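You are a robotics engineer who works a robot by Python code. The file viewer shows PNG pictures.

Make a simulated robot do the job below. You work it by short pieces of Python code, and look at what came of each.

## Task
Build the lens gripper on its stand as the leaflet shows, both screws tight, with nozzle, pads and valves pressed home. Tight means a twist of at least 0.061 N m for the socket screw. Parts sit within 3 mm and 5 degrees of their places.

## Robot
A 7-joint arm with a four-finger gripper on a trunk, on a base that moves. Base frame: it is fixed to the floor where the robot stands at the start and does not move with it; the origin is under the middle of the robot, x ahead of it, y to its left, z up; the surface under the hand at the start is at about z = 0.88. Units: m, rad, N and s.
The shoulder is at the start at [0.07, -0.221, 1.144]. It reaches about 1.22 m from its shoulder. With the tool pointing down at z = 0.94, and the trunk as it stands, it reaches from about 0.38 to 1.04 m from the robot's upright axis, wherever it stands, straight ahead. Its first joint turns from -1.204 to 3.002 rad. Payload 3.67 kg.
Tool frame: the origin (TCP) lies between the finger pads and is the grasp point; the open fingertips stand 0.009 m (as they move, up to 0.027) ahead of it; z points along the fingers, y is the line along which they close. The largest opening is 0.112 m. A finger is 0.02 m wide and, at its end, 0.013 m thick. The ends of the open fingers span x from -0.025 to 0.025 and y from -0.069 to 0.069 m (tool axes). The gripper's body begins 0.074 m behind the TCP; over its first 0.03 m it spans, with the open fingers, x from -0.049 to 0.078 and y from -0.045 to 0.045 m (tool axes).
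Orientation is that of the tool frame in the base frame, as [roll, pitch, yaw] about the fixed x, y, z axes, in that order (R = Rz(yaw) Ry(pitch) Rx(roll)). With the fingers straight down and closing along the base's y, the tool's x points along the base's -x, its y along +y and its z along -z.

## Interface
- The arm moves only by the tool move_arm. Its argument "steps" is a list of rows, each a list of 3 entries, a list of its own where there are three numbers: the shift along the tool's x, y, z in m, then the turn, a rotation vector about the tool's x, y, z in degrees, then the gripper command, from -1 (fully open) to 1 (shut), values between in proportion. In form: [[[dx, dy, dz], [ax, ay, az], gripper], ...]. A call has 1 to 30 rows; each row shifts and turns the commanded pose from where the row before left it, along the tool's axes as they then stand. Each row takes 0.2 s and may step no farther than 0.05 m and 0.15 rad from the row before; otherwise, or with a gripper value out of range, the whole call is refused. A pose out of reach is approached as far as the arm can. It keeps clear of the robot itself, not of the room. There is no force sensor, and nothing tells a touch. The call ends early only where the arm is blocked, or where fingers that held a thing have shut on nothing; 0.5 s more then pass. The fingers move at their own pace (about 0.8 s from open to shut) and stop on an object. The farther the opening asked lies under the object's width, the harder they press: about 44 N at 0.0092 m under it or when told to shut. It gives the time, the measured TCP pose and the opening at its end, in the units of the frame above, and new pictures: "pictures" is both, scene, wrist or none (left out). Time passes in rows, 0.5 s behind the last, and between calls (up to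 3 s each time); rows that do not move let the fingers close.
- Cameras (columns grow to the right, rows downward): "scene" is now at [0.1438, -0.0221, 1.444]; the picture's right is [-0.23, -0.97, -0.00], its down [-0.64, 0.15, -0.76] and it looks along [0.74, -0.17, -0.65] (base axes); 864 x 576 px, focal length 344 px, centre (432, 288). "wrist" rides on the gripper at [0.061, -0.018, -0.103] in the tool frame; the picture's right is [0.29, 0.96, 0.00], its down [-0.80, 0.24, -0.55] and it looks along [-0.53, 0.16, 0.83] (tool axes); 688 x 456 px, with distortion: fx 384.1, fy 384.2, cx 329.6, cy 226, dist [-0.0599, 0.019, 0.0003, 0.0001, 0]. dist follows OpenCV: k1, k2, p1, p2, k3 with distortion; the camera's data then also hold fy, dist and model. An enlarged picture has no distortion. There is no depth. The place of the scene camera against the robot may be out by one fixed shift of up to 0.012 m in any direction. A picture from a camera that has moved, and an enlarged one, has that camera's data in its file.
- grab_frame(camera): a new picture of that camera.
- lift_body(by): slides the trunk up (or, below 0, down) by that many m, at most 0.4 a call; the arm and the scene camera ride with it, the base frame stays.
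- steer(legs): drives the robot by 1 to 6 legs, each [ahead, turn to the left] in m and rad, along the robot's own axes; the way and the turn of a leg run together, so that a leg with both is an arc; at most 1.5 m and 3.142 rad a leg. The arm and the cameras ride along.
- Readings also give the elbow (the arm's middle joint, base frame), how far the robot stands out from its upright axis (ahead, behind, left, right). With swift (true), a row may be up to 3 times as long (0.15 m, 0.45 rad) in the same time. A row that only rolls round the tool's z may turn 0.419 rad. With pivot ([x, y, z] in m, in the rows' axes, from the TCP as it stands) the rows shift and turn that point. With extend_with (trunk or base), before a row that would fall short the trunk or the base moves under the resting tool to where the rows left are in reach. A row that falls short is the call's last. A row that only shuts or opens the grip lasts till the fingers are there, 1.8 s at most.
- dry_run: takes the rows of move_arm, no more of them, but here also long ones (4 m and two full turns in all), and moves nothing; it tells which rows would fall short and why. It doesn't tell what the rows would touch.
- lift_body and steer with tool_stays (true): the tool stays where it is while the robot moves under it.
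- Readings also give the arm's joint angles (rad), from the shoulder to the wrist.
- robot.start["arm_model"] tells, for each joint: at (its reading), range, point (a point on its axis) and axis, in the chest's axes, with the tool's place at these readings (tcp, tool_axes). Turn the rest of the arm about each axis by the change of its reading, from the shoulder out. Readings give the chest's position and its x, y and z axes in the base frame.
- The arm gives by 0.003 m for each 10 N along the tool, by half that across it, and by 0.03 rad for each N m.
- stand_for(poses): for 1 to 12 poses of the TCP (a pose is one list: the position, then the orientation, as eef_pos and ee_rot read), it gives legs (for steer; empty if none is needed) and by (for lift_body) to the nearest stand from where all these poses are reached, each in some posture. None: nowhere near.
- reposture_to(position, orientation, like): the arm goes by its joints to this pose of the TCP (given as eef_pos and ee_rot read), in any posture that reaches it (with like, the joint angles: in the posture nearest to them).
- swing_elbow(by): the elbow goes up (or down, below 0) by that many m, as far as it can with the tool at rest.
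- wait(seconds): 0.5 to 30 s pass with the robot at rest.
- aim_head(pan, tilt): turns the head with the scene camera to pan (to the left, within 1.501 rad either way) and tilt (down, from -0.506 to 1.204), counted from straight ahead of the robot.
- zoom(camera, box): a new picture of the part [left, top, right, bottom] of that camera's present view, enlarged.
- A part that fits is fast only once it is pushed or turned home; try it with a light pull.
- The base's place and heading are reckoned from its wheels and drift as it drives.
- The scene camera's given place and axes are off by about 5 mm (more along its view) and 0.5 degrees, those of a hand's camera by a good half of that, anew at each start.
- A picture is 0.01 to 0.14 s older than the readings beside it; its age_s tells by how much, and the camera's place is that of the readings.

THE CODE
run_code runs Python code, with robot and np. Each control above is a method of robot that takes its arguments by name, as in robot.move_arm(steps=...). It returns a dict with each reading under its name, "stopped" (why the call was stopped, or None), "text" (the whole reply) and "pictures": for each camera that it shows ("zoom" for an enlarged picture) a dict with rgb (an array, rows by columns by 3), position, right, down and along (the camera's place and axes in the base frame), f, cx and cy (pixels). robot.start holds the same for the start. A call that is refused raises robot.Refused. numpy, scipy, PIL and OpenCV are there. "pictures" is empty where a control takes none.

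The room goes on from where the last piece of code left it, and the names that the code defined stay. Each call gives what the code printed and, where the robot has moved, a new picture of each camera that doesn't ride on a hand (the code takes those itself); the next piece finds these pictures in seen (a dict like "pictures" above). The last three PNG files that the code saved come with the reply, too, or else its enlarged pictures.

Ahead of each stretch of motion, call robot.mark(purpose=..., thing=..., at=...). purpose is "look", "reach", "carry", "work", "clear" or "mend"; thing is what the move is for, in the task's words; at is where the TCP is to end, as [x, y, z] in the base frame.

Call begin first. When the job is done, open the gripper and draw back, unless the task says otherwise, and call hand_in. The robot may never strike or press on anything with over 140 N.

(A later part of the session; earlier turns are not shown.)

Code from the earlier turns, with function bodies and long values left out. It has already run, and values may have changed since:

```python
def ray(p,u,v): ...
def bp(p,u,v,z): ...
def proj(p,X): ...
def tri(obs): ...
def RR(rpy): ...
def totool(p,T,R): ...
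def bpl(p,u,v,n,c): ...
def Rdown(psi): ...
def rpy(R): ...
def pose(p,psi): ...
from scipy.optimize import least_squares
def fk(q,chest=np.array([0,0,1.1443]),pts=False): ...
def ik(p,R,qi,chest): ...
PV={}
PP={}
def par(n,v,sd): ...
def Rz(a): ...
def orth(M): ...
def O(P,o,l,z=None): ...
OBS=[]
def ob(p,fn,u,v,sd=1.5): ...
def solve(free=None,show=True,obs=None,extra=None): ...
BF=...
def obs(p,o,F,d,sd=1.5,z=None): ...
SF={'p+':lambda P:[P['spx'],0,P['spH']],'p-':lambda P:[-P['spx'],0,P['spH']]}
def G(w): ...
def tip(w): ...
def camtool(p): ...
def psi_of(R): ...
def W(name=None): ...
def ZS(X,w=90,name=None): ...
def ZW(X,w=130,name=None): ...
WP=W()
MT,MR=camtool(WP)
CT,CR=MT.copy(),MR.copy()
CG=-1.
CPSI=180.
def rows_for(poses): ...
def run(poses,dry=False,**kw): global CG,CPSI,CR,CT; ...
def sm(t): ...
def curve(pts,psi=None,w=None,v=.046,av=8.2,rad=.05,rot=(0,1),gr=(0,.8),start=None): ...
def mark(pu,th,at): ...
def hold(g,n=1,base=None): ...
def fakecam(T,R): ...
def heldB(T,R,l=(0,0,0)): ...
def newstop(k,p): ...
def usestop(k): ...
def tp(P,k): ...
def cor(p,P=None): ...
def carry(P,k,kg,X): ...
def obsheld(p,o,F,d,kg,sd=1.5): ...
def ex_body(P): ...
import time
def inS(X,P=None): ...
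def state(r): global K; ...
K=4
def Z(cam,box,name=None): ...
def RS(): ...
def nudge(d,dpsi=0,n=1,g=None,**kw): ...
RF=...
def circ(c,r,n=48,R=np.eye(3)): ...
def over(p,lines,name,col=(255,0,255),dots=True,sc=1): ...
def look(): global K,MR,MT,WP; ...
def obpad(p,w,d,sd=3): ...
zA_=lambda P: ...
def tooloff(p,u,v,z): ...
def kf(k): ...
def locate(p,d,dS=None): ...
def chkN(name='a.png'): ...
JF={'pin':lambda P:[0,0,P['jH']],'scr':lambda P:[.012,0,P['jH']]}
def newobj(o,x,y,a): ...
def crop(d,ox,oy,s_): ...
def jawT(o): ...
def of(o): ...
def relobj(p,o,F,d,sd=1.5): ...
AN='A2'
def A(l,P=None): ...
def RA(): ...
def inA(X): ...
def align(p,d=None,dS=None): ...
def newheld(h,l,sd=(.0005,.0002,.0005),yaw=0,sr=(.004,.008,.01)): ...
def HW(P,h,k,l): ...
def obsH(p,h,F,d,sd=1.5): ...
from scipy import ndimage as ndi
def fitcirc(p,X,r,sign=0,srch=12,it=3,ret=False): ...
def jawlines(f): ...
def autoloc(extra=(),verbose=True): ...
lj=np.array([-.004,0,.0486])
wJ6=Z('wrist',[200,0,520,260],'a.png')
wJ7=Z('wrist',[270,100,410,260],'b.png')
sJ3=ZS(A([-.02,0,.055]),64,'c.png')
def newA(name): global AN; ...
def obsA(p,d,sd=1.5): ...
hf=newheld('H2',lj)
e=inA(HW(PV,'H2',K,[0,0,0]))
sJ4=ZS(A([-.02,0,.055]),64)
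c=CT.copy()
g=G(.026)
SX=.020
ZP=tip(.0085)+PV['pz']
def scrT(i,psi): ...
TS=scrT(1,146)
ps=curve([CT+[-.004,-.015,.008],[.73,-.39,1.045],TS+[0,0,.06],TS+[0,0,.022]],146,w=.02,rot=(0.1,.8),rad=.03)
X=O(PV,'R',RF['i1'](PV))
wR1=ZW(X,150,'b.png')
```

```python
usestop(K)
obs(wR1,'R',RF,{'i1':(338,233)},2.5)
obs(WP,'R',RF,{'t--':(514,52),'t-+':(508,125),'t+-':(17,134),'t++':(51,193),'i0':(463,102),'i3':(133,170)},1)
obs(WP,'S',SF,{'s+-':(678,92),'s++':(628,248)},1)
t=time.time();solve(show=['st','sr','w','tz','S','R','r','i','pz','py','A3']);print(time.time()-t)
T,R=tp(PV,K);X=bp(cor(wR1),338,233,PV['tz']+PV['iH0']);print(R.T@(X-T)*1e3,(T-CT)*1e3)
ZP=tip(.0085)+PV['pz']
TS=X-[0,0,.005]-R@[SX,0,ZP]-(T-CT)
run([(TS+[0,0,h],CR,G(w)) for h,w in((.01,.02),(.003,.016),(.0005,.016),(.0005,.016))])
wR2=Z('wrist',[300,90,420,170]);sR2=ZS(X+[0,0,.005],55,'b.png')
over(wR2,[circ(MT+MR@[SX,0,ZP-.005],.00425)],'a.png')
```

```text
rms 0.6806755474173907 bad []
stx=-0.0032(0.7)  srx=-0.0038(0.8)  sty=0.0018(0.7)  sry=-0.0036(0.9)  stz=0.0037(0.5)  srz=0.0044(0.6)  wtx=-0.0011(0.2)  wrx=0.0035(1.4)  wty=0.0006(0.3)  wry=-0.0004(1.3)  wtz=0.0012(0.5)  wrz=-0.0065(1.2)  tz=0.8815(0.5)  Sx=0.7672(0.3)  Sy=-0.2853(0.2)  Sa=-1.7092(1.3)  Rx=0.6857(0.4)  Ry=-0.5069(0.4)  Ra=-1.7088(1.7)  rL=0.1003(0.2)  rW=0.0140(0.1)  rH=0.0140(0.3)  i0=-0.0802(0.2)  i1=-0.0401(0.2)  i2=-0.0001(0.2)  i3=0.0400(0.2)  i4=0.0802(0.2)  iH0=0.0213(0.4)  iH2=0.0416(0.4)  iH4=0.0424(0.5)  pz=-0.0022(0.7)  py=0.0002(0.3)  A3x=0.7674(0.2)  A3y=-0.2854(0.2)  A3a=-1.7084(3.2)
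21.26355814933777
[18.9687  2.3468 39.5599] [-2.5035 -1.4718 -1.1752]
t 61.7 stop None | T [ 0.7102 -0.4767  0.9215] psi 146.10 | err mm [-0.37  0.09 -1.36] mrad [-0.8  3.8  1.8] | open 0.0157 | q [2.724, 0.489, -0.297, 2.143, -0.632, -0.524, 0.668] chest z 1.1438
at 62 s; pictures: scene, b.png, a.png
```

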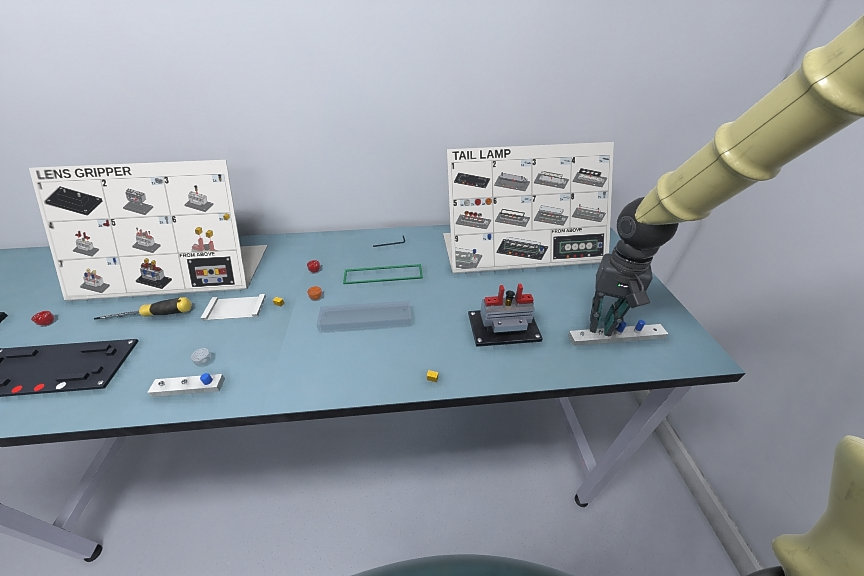

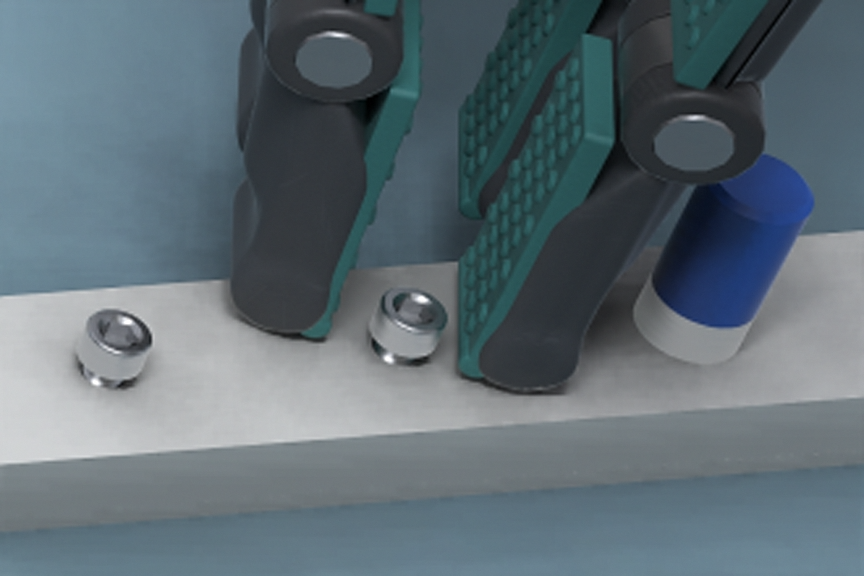

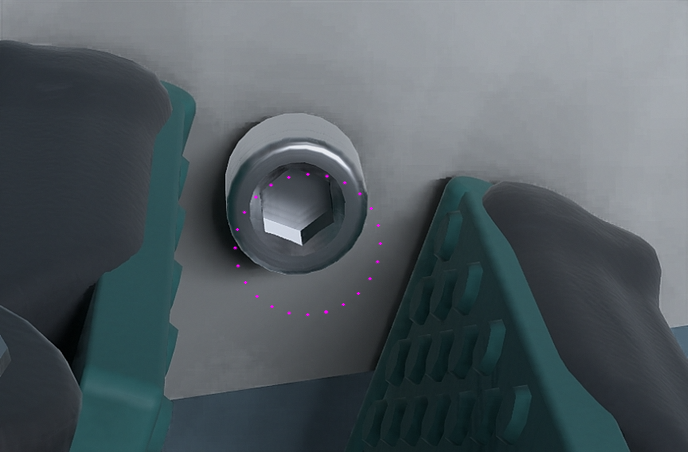

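```python
l=tooloff(wR2,297.5,207,PV['tz']+PV['iH0']);print(l*1e3)
d=MR@[l[0]-SX,l[1],0];d[2]=0
run([(CT+d,CR,CG),(CT+d,CR,CG),(CT+d,CR,1.)])
def scrpic(name='a.png',z=None):
    p=Z('wrist',[300,90,420,170]);T,R=tp(PV,K)
    over(p,[circ(T+R@[SX,0,ZP-.005 if z is None else z],.00425)],name);return p
wR3=scrpic();sR3=ZS(X+[0,0,.005],55,'b.png')
```

```text
[21.9215 -1.2496 18.6609]
t 62.7 stop None | T [ 0.7085 -0.4795  0.9229] psi 146.01 | err mm [ 0.31 -2.77  0.08] mrad [2.8 3.6 0.1] | open 0.0084 | q [2.73, 0.49, -0.304, 2.149, -0.632, -0.522, 0.665] chest z 1.1438
at 63 s; pictures: scene, a.png, b.png
```

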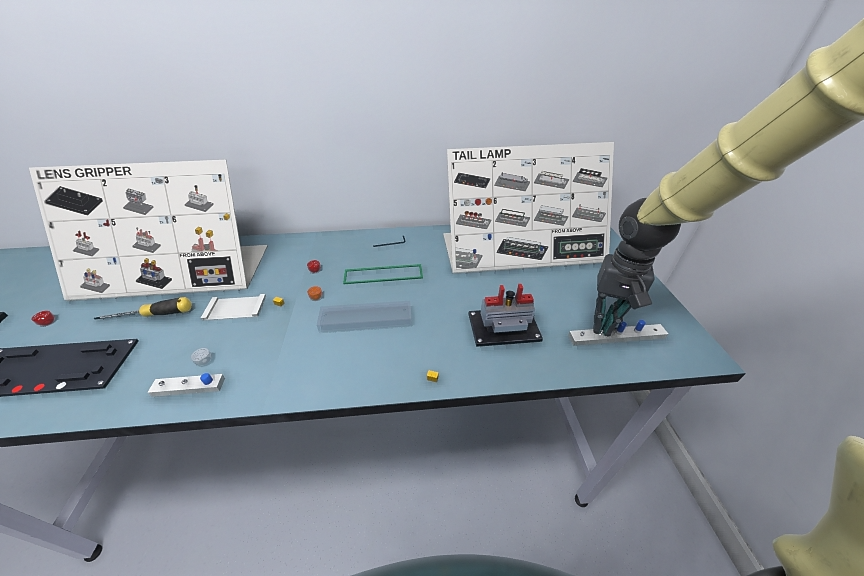

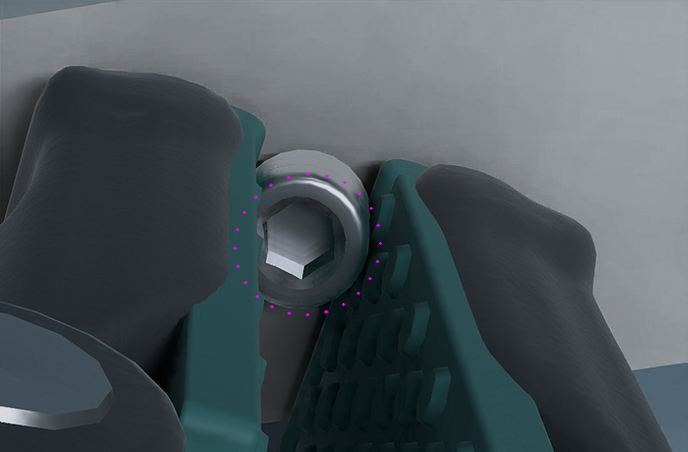

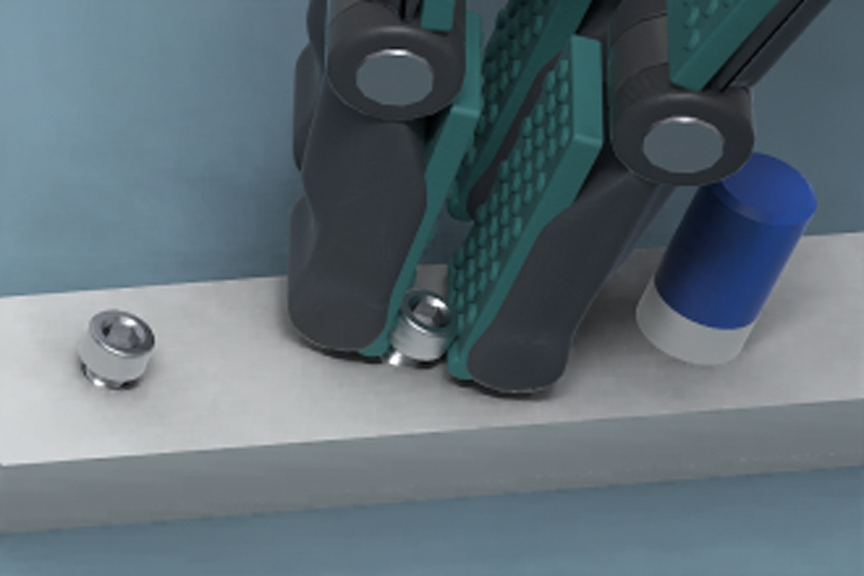

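```python
LS=np.array([SX,-.0002,ZP])   # underside of the head in the tool frame
def holeT(sx,psi,h): return A([sx*.041,0,.056+h])-Rdown(psi)@LS
TP=holeT(1,146,.006);mark('carry','first screw',TP)
ps=[(CT+[0,.0006,h],CR,CG) for h in(.005,.011,.02)]
ps+=curve([ps[-1][0]+[0,0,.05],TP+[-.01,-.025,.04],TP+[0,0,.013]],146,start=(ps[-1][0],CPSI,CG),rad=.03,v=.04)
run(ps+hold(1,2,ps))
autoloc()
wR4=scrpic();sR4=ZS(A([.035,0,.065]),55,'b.png');W('c.png');
```

```text
t 65.2 stop None | T [ 0.7793 -0.3388  1.0116] psi 145.99 | err mm [ 0.9  -1.73  1.68] mrad [-1.9  2.6 -0.1] | open 0.0084 | q [2.744, 0.325, -0.035, 2.087, -0.459, -0.686, 0.796] chest z 1.1437
tool in A [ 51.2179  19.1735 100.0792] psi 145.99 true-cmd [ 0.8984 -1.7328  1.6795]
at 65 s; pictures: scene, a.png, b.png, c.png
```

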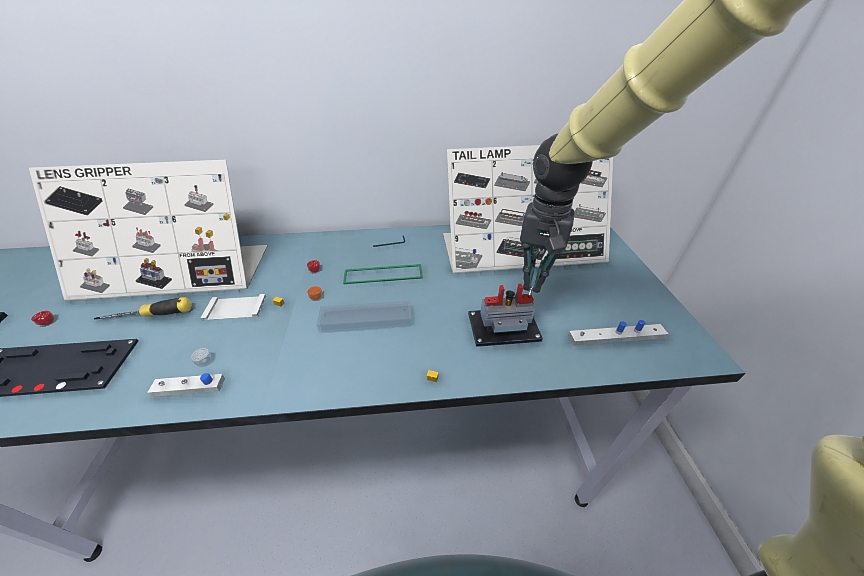

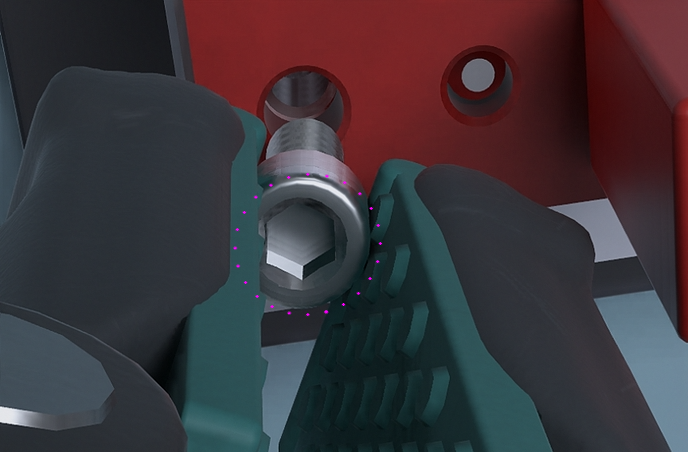

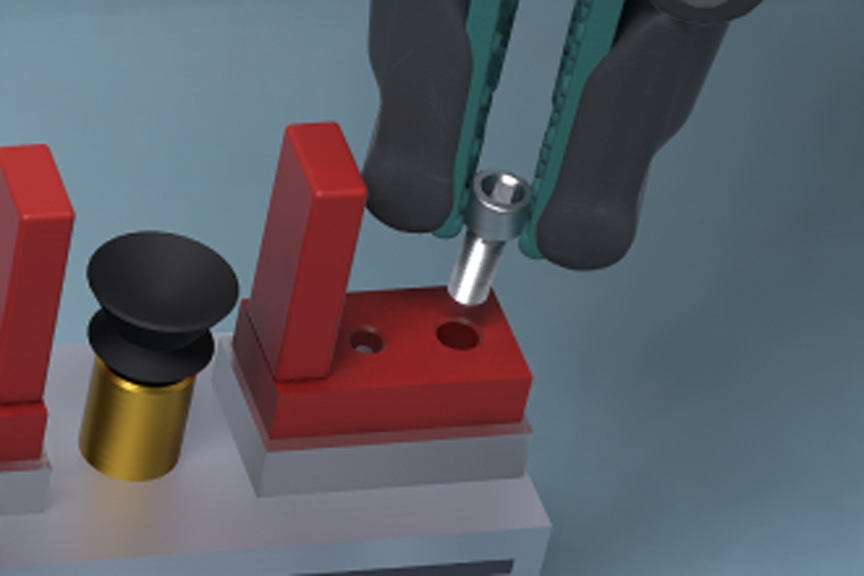

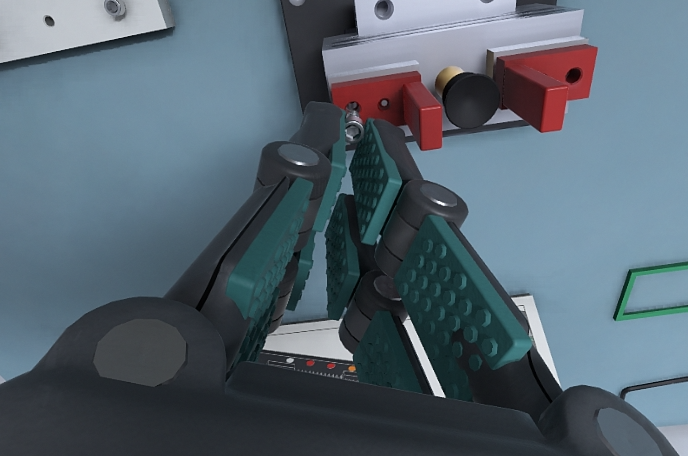

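```python
wR5=Z('wrist',[310,0,610,160],'a.png')
BF['js+']=lambda P:[.041,0,.056];BF['js-']=lambda P:[-.041,0,.056];BF['jp+']=lambda P:[.029,0,.056];BF['jp-']=lambda P:[-.029,0,.056]
print(proj(cor(wR5),[A(BF[k](PV)) for k in('v+','p+','t+-','t--','js+','js-','so+-')]))
```

```text
[[168.2739  54.0115]
 [166.4131 266.6644]
 [ 29.1205 150.0514]
 [625.2435  46.175 ]
 [ 97.9764 280.9025]
 [596.8267 201.8332]
 [ 42.382  212.1664]]
at 65 s; pictures: a.png
```

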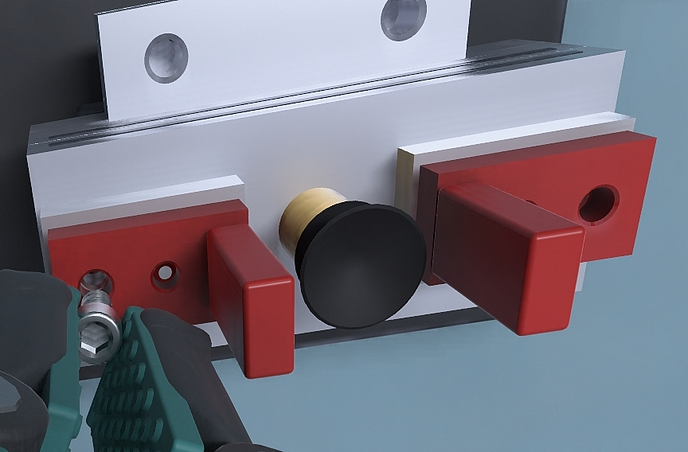

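```python
def locate(p,d,dS=None,more=()):
    k=p['k'];usestop(k);n=len(OBS);obsA(p,d)
    if dS: obs(p,'S',SF,dS)
    for q,dd in more: obsA(q,dd)
    solve(free=kf(k),obs=OBS[n:],extra=[],show=False);T,R=tp(PV,k);print('tool in A mm',inA(T)*1e3,'z axis',RA().T@R[:,2],'psi %.2f'%psi_of(R),'true-cmd',(T-CT)*1e3);return T,R
T,R=locate(wR5,{'v+':(166,58),'v-':(403,16),'p+':(165.5,272),'t+-':(26,155),'t--':(626,50),'so+-':(39,217),'so--':(636,118),'si+-':(245,184),'si--':(414,154)},more=[(wR4,{'p+':(478,75)})])
align(sR4,{'t+-':(551,522),'so+-':(533,429),'si+-':(265,450),'si++':(217,337)})
for n,a,b in(('head',(301.5,244),(503,189)),('tip',(304.5,158),(467,290)),('hole',(304,113),(458,335))):
    X,e=tri([(cor(wR4),*a),(cor(sR4),*b)]);print(n,inA(X)*1e3,'tool',R.T@(X-T)*1e3,np.round(e[0]*1e3,2))
print(inA(bp(cor(wR5),598,205,A([0,0,.056])[2]))*1e3,inA(bp(cor(wR4),304,113,A([0,0,.056])[2]))*1e3)
```

```text
rms 0.6289358270738556 bad []
tool in A mm [50.8243 18.6505 98.7332] z axis [ 0.0012 -0.0033 -1.    ] psi 145.94 true-cmd [ 0.4344 -1.2712  0.3335]
shift [-0.0792 -1.6083] res [ 1.1 -1.6  1.  -1.7 -0.4  0.3 -1.7  2.9]
head [42.5461  0.4828 80.0065] tool [19.9097 -0.5394 18.7775] 0.25
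tip [41.5374  1.1985 62.1844] tool [19.6683  0.7262 36.5959] 0.13
hole [41.226   0.2439 55.2962] tool [20.6452  0.6017 43.4869] 0.23
[-41.0375  -0.3007  56.    ] [41.0485  0.1741 56.    ]
at 65 s; pictures: none, as the robot has not moved
```

```python
c=CT.copy()
run([(c+RA()@np.array(d)*1e-3,CR,CG) for d in([-.3,-.95,-2],[-.3,-.95,-4.5],[-.4,-.9,-7],[-.8,-.6,-10.5],[-1.3,-.25,-14])])
wR6=scrpic();sR6=ZS(A([.035,0,.065]),55,'b.png');wR7=Z('wrist',[310,0,610,160],'c.png')
```

```text
t 66.6 stop None | T [ 0.7781 -0.3377  0.9951] psi 146.07 | err mm [-0.25 -1.96 -0.76] mrad [1.1 4.  1.3] | open 0.0084 | q [2.721, 0.319, -0.038, 2.094, -0.463, -0.654, 0.799] chest z 1.1436
at 67 s; pictures: scene, a.png, b.png, c.png
```

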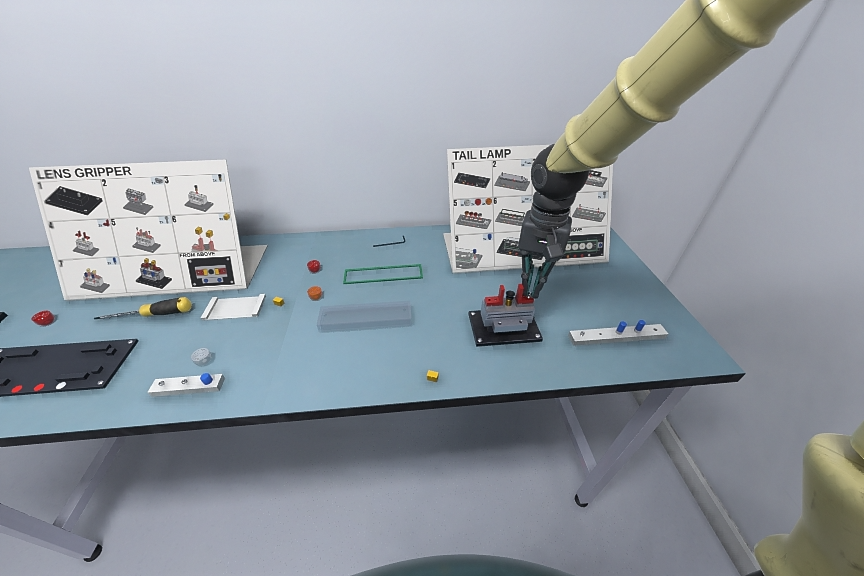

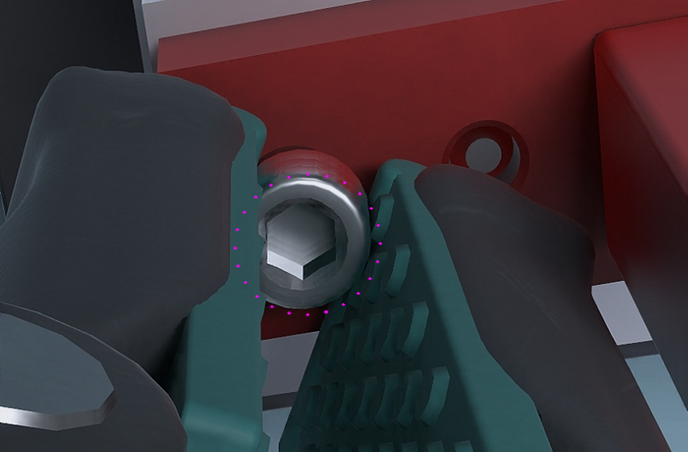

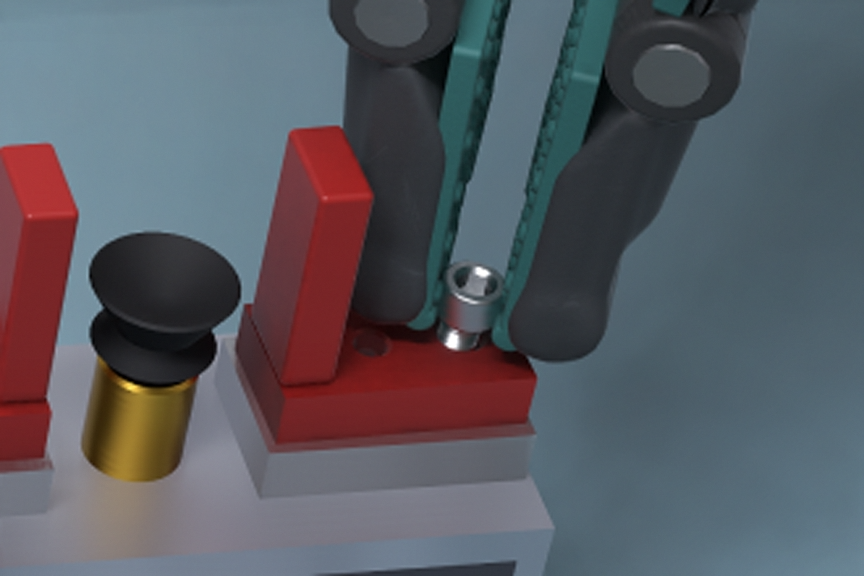

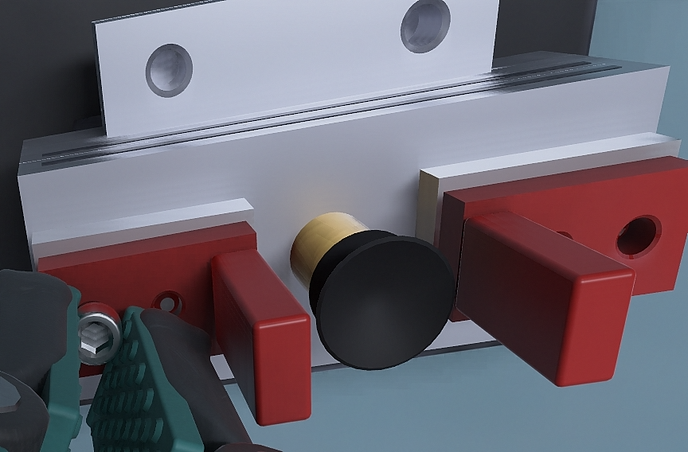

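```python
mm=1e-3
def boxes_A():
    B_=[((-50,-20,0),(50,20,40)),((-34,-38,0),(34,-20,16)),((14,-11,40),(49,11,48)),((-49,-11,40),(-14,11,48))]
    Oc=[((14.3,-9.7,48),(48.6,9.7,56.3)),((-48.6,-9.7,48),(-14.3,9.7,56.3)),((14,-8,56),(23,8,89)),((-23,-8,56),(-14,8,89)),((-7.5,-7.5,40),(7.5,7.5,58)),((-10,-10,58),(10,10,69))]+MOREOCC
    return np.array(B_)*mm,np.array(Oc)*mm
MOREOCC=[]
def hits(o,X,bx):
    d=X-o;d=np.where(np.abs(d)<1e-12,1e-12,d);h=np.zeros(len(X),bool)
    for lo,hi in bx:
        t1=(lo-o)/d;t2=(hi-o)/d;tn=np.minimum(t1,t2).max(1);tf=np.maximum(t1,t2).min(1);h|=(tn<tf)&(tn<1)&(tf>0)
    return h
def fingerboxes(w):
    t=tip(w);h=w/2;L=[]
    for sy in(1,-1):
        for y0,y1,z0,z1,x in((h-.001,h+.016,t-.055,t+.001,.027),(h,h+.026,t-.067,t-.042,.029),(h,.045,-.09,t-.06,.029)):
            L.append(((-x,min(sy*y0,sy*y1),z0),(x,max(sy*y0,sy*y1),z1)))
    return np.array(L+[((-.05,-.05,-.2),(.036,.05,-.07))]+HELDOCC)
HELDOCC=[]
def edge_samples():
    P=[];D=[]
    def seg(a,b):
        a,b=np.array(a,float),np.array(b,float);L=np.linalg.norm(b-a)
        for t in np.arange(.001,L-.0009,.001): P.append(a+(b-a)*t/L);D.append((b-a)/L)
    for i,(lo,hi) in enumerate(boxes_A()[0]):
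        c=[(lo[0],lo[1]),(hi[0],lo[1]),(hi[0],hi[1]),(lo[0],hi[1])]
        for j in range(4):
            seg([*c[j],hi[2]],[*c[(j+1)%4],hi[2]]);seg([*c[j],lo[2]],[*c[j],hi[2]])
            if i<2: seg([*c[j],lo[2]],[*c[(j+1)%4],lo[2]])
    for sx in(1,-1):
        for a in np.linspace(0,2*np.pi,30,endpoint=False): P.append(np.array([sx*.022+.0042*np.cos(a),-.029+.0042*np.sin(a),.016]));D.append(np.array([-np.sin(a),np.cos(a),0]))
    return np.array(P),np.array(D)
EP,ED=edge_samples()
def track(w,name=None,quiet=False):
    usestop(K);names=kf(K);T,R=tp(PV,K);q=cor(WP);o=q['position']
    Xw=A([0,0,0])+EP@RA().T;Dw=ED@RA().T;B_,Oc=boxes_A();Bs=B_+np.array([1,-1])[None,:,None]*.00015
    vis=~hits(inA(o),EP,np.r_[Bs,Oc])&~hits(R.T@(o-T),(Xw-T)@R,fingerboxes(w))
    uv=proj(q,Xw);vis&=(uv[:,0]>6)&(uv[:,0]<682)&(uv[:,1]>4)&(uv[:,1]<350)&((Xw-o)@q['along']>.05)
    Xw,Dw,uv=Xw[vis],Dw[vis],uv[vis];lo=np.maximum(uv.min(0)-14,0);hi=np.minimum(uv.max(0)+14,[688,456])
    p=Z('wrist',[*lo,*hi]);im=ndi.gaussian_filter(p['rgb'].astype(float),(.9,.9,0));H,Wd=im.shape[:2]
    def smp(Q): return np.stack([ndi.map_coordinates(im[...,c],[Q[...,1],Q[...,0]],order=1,mode='nearest') for c in range(3)],-1)
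    sd=np.array([PP[n][1] for n in names])*[1.5,1.5,1.5,1,1,1];x=np.array([PV[n] for n in names])/sd
    def pj(x,X=Xw): P=dict(PV);P.update(zip(names,x*sd));return proj(cor(p,P),X)
    u0=pj(x);t=pj(x,Xw+Dw*1e-4)-u0;N=np.stack([t[:,1],-t[:,0]],1);N/=np.linalg.norm(N,axis=1)[:,None]
    def gr(Q): return np.linalg.norm(smp(Q+N*.8)-smp(Q-N*.8),axis=-1)
    J=np.stack([pj(x+np.eye(6)[i])-u0 for i in range(3)],-1);g=np.arange(-2.6,2.7,.25)
    cand=np.array([(a,b,c) for a in g for b in g for c in(-1.6,-.8,0,.8,1.6)])
    sc=np.sqrt(np.minimum(gr(u0+np.einsum('nij,cj->cni',J,cand)),40)).sum(1);x[:3]+=cand[sc.argmax()]
    for rng in(3,2,1.5):
        u=pj(x);off=np.arange(-rng,rng+.01,.125);Gd=gr(u+off[:,None,None]*N);i=Gd.argmax(0);ok=(Gd.max(0)>9)&(i>0)&(i<len(off)-1)&(u[:,0]>3)&(u[:,0]<Wd-4)&(u[:,1]>3)&(u[:,1]<H-4)
        tg=u+off[i][:,None]*N
        f=least_squares(lambda x:np.r_[((pj(x)-tg)*N).sum(1)[ok]/1.0,x],x,loss='cauchy',f_scale=1.0);x=f.x
    PV.update(zip(names,x*sd));PP.update({n:(PV[n],PP[n][1]) for n in names})
    T,R=tp(PV,K)
    if not quiet: print('track n',ok.sum(),'of',len(ok),'rms %.2f'%np.sqrt((f.fun[:-6]**2).mean()),'tool in A',np.round(inA(T)*1e3,2),'tilt',np.round((RA().T@R[:,2])[:2]*1e3,1),'psi %.2f'%psi_of(R),'true-cmd(A)',np.round(RA().T@(T-CT)*1e3,2))
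    if name: over(p,[np.repeat(Xw[ok],2,0)],name)
    return T,R
T,R=track(.0085,'a.png')
align(sR6,{'t+-':(554,524),'so+-':(536,431),'si+-':(268,452)})
X,e=tri([(cor(wR6),302,245),(cor(sR6),476,280)]);print(inA(X)*1e3,'tool',R.T@(X-T)*1e3,np.round(e[0]*1e3,2))
```

```text
track n 427 of 477 rms 0.30 tool in A [49.41 18.   83.89] tilt [-1.  -3.1] psi 146.14 true-cmd(A) [ 1.09  0.2  -0.5 ]
shift [ 1.8821 -1.4643] res [ 0.5 -0.6  0.4 -0.7 -1.   1.4]
[41.1067 -0.2083 65.4578] tool [19.9466 -0.504  18.5019] 0.22
at 67 s; pictures: a.png
```

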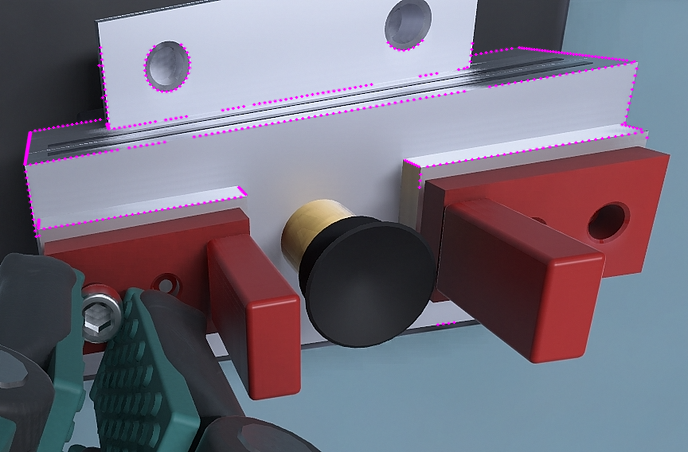

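```python
mark('work','first screw',holeT(1,146,0))
nudge([0,0,-.003],n=2)
T,R=track(.0085)
wR6=scrpic();sR6=ZS(A([.035,0,.065]),55,'b.png')
LH=np.array([.01995,-.0005,.0186]);print(inA(T+R@LH)*1e3)
```

```text
t 67.2 stop None | T [ 0.7788 -0.3368  0.9937] psi 146.05 | err mm [ 0.45 -1.06  0.8 ] mrad [-0.6  6.8  0.8] | open 0.008 | q [2.716, 0.318, -0.038, 2.093, -0.463, -0.654, 0.799] chest z 1.1437
track n 417 of 475 rms 0.28 tool in A [49.51 18.29 82.13] tilt [ 0.5 -5.7] psi 145.94 true-cmd(A) [1.19 0.49 0.73]
[41.1679  0.057  63.6326]
at 67 s; pictures: scene, a.png, b.png
```

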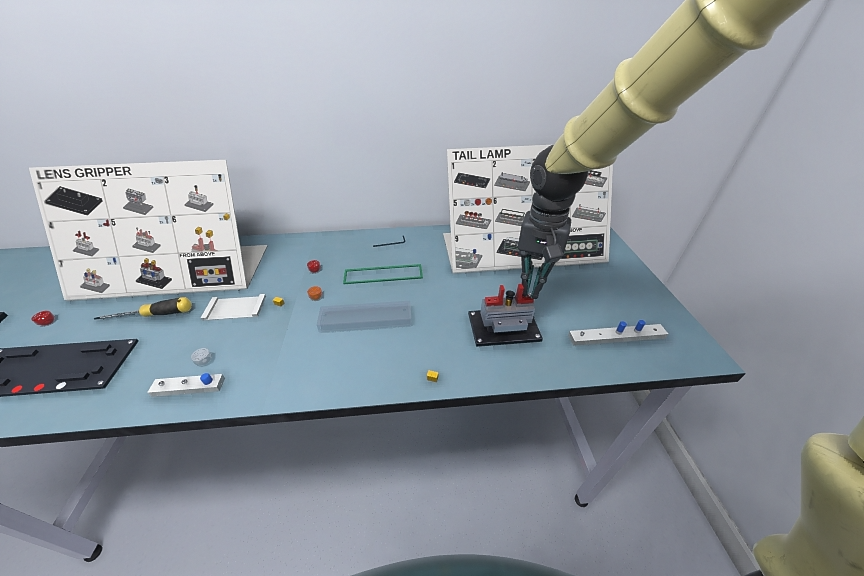

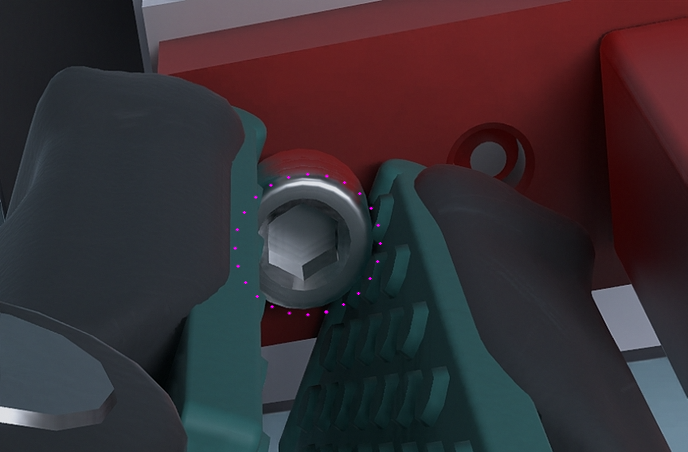

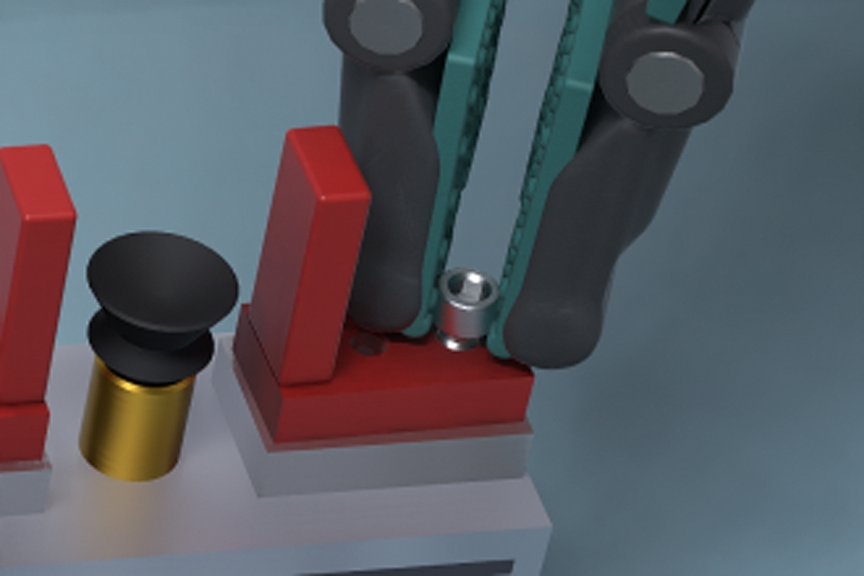

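```python
PIV=np.array([.01995,-.0003,0])
def pivpos(): return CT+CR@PIV
def turnposes(p0,a0,a1,g,d=np.zeros(3),step=8.4):
    n=int(np.ceil(abs(a1-a0)/step));return [(p0+np.array(d)*t-Rdown(a0+(a1-a0)*t)@PIV,Rdown(a0+(a1-a0)*t),g) for t in np.arange(1,n+1)/n]
print(inA(pivpos())*1e3)
run(turnposes(pivpos(),CPSI,82,1.,RA()@[-.0003,.0006,0]))
T,R=track(.0085);print(inA(T+R@LH)*1e3)
wR6=scrpic();sR6=ZS(A([.015,0,.04]),110,'b.png')
```

```text
[39.8118 -0.2491 81.3997]
t 69.2 stop None | T [ 0.7606 -0.3465  0.9934] psi 82.12 | err mm [ 0.78 -2.08  0.46] mrad [3.2 4.6 2.2] | open 0.008 | q [2.714, 0.103, -0.208, 2.131, -0.007, -0.576, 1.482] chest z 1.1442
track n 188 of 197 rms 0.49 tool in A [61.15  0.39 81.67] tilt [-2.3 -4.5] psi 81.58 true-cmd(A) [ 1.69 -0.22  0.27]
[41.159  -0.0077 63.1212]
at 69 s; pictures: scene, a.png, b.png
```

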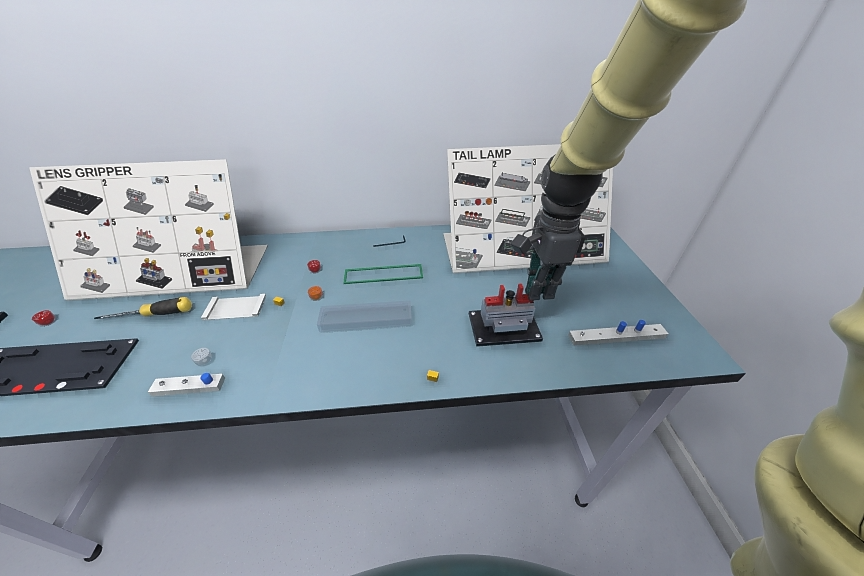

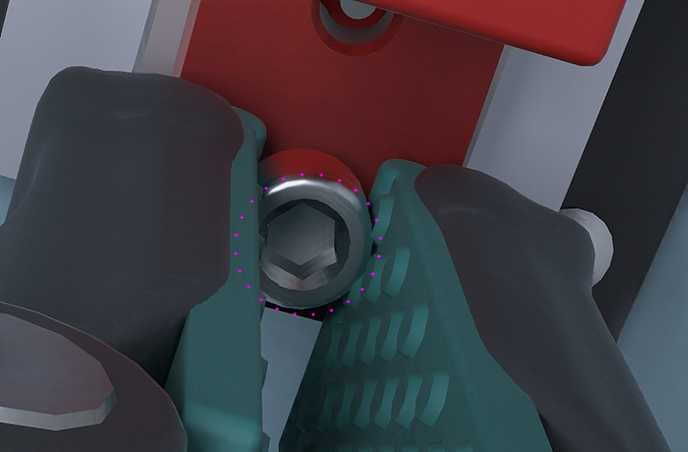

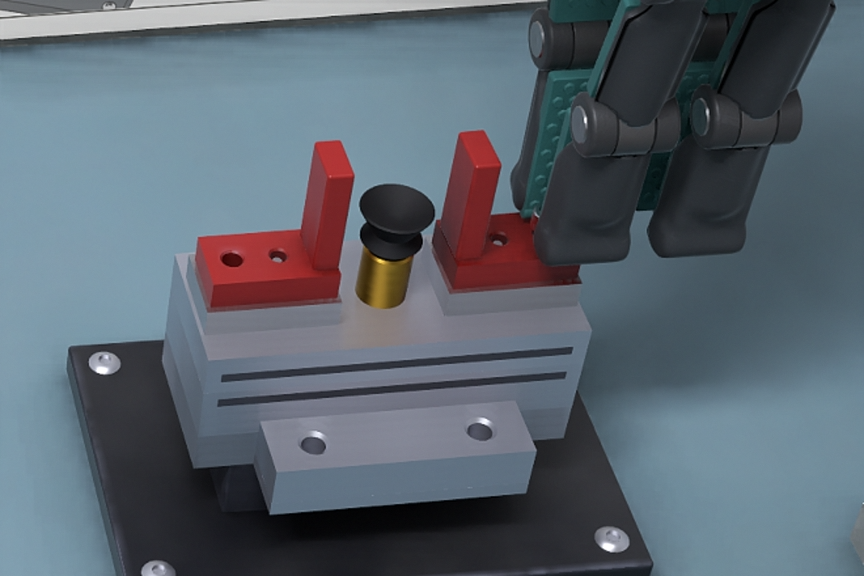

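```python
def jawsA(): 
    L=[]
    for sx in(1,-1):
        f=lambda l:A(Rz(0 if sx>0 else np.pi)@np.array(l)+[sx*.029,0,.048])
        L+=[[f(JF[k](PV)) for k in('ti+','ti-','to-','to+','ti+')],[f(JF[k](PV)) for k in('ui+','ui-','uo-','uo+','ui+')]]
    return L+[[A(BF[k](PV)) for k in('t-+','t--','t+-')],[A(BF[k](PV)) for k in('l-','l+')]]
run(turnposes(pivpos(),CPSI,18,1.,RA()@[-.0003,.0005,0]))
T,R=track(.0085,'c.png');print(inA(T+R@LH)*1e3)
wR6=scrpic();sR6=ZS(A([.015,0,.05]),90);over(sR6,jawsA(),'b.png',col=(0,255,0))
```

```text
t 71.2 stop None | T [ 0.7425 -0.3332  0.992 ] psi 18.02 | err mm [-1.44 -2.31 -0.85] mrad [-0.5  2.4  0.3] | open 0.008 | q [2.679, -0.122, -0.328, 2.18, 0.452, -0.6, 2.199] chest z 1.1447
track n 270 of 326 rms 0.29 tool in A [ 49.75 -18.05  81.81] tilt [3.4 1.4] psi 17.26 true-cmd(A) [ 1.56 -1.08  0.41]
[40.8897 -0.1761 63.2077]
at 71 s; pictures: scene, c.png, a.png, b.png
```

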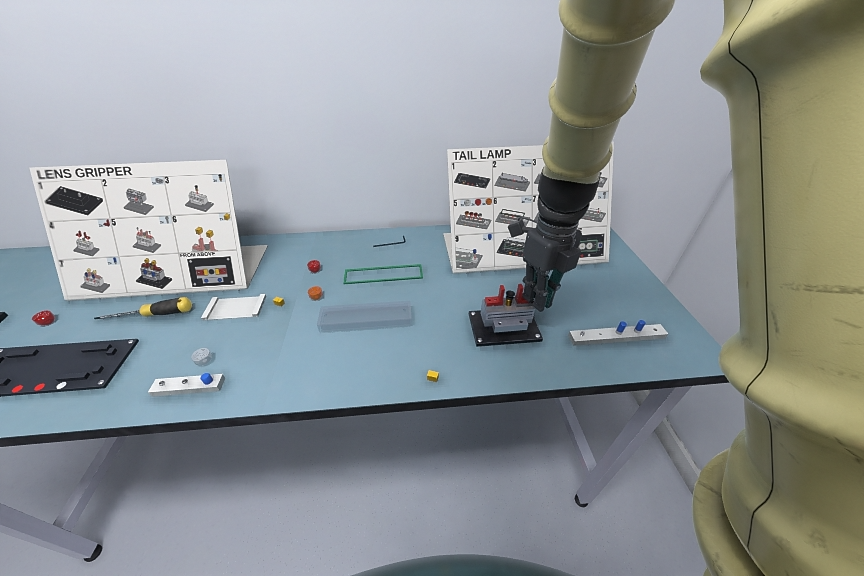

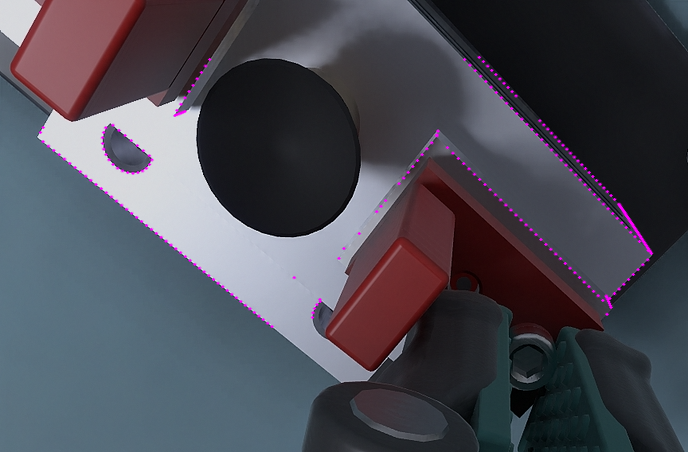

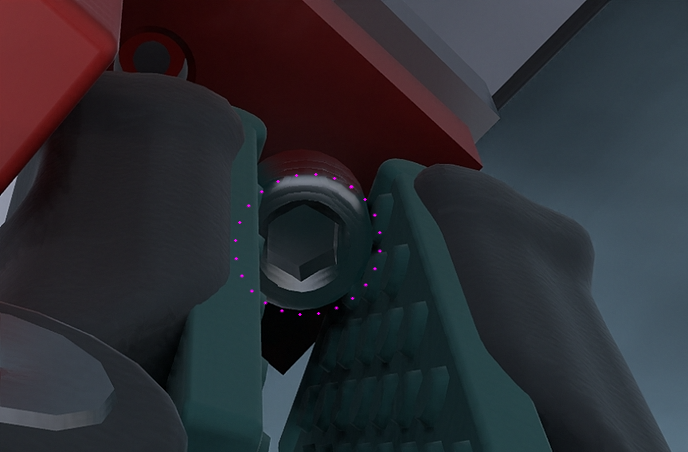

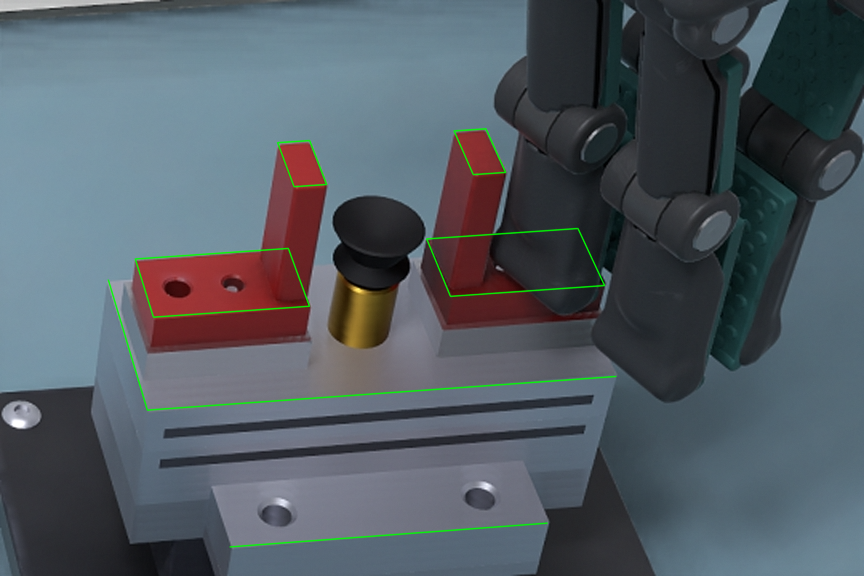

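```python
gO=G(.0135)
p0=pivpos()+RA()@[.0006,0,.0012]
run([(p0-CR@PIV,CR,gO)]*2+turnposes(p0,CPSI,82,gO,RA()@[0,-.0005,.0005]))
T,R=track(.0135);print(inA(T+R@LH)*1e3)
wR6=scrpic('c.png')
run(turnposes(pivpos(),CPSI,146,gO,RA()@[.0005,-.0006,0]))
T,R=track(.0135);print(inA(T+R@LH)*1e3)
wR6=scrpic();sR6=ZS(A([.035,0,.065]),55,'b.png')
```

```text
t 73.7 stop None | T [ 0.7583 -0.3463  0.995 ] psi 82.29 | err mm [-1.53 -1.62  0.45] mrad [-1.3  3.9  5. ] | open 0.0132 | q [2.717, 0.101, -0.206, 2.135, -0.017, -0.574, 1.492] chest z 1.1445
track n 218 of 274 rms 0.44 tool in A [61.53 -0.46 82.77] tilt [5.8 5.1] psi 81.53 true-cmd(A) [ 1.77 -1.07 -0.33]
[41.6813 -0.6573 64.0569]
t 75.6 stop None | T [ 0.7778 -0.3381  0.993 ] psi 145.99 | err mm [-0.49 -1.9  -1.55] mrad [-2.2  4.8 -0.1] | open 0.0132 | q [2.719, 0.312, -0.042, 2.094, -0.457, -0.649, 0.796] chest z 1.1439
track n 259 of 481 rms 0.70 tool in A [50.17 18.37 81.64] tilt [-3.  -5.4] psi 146.15 true-cmd(A) [ 1.34  0.58 -1.46]
[41.828   0.1166 63.1634]
at 76 s; pictures: scene, c.png, a.png, b.png
```

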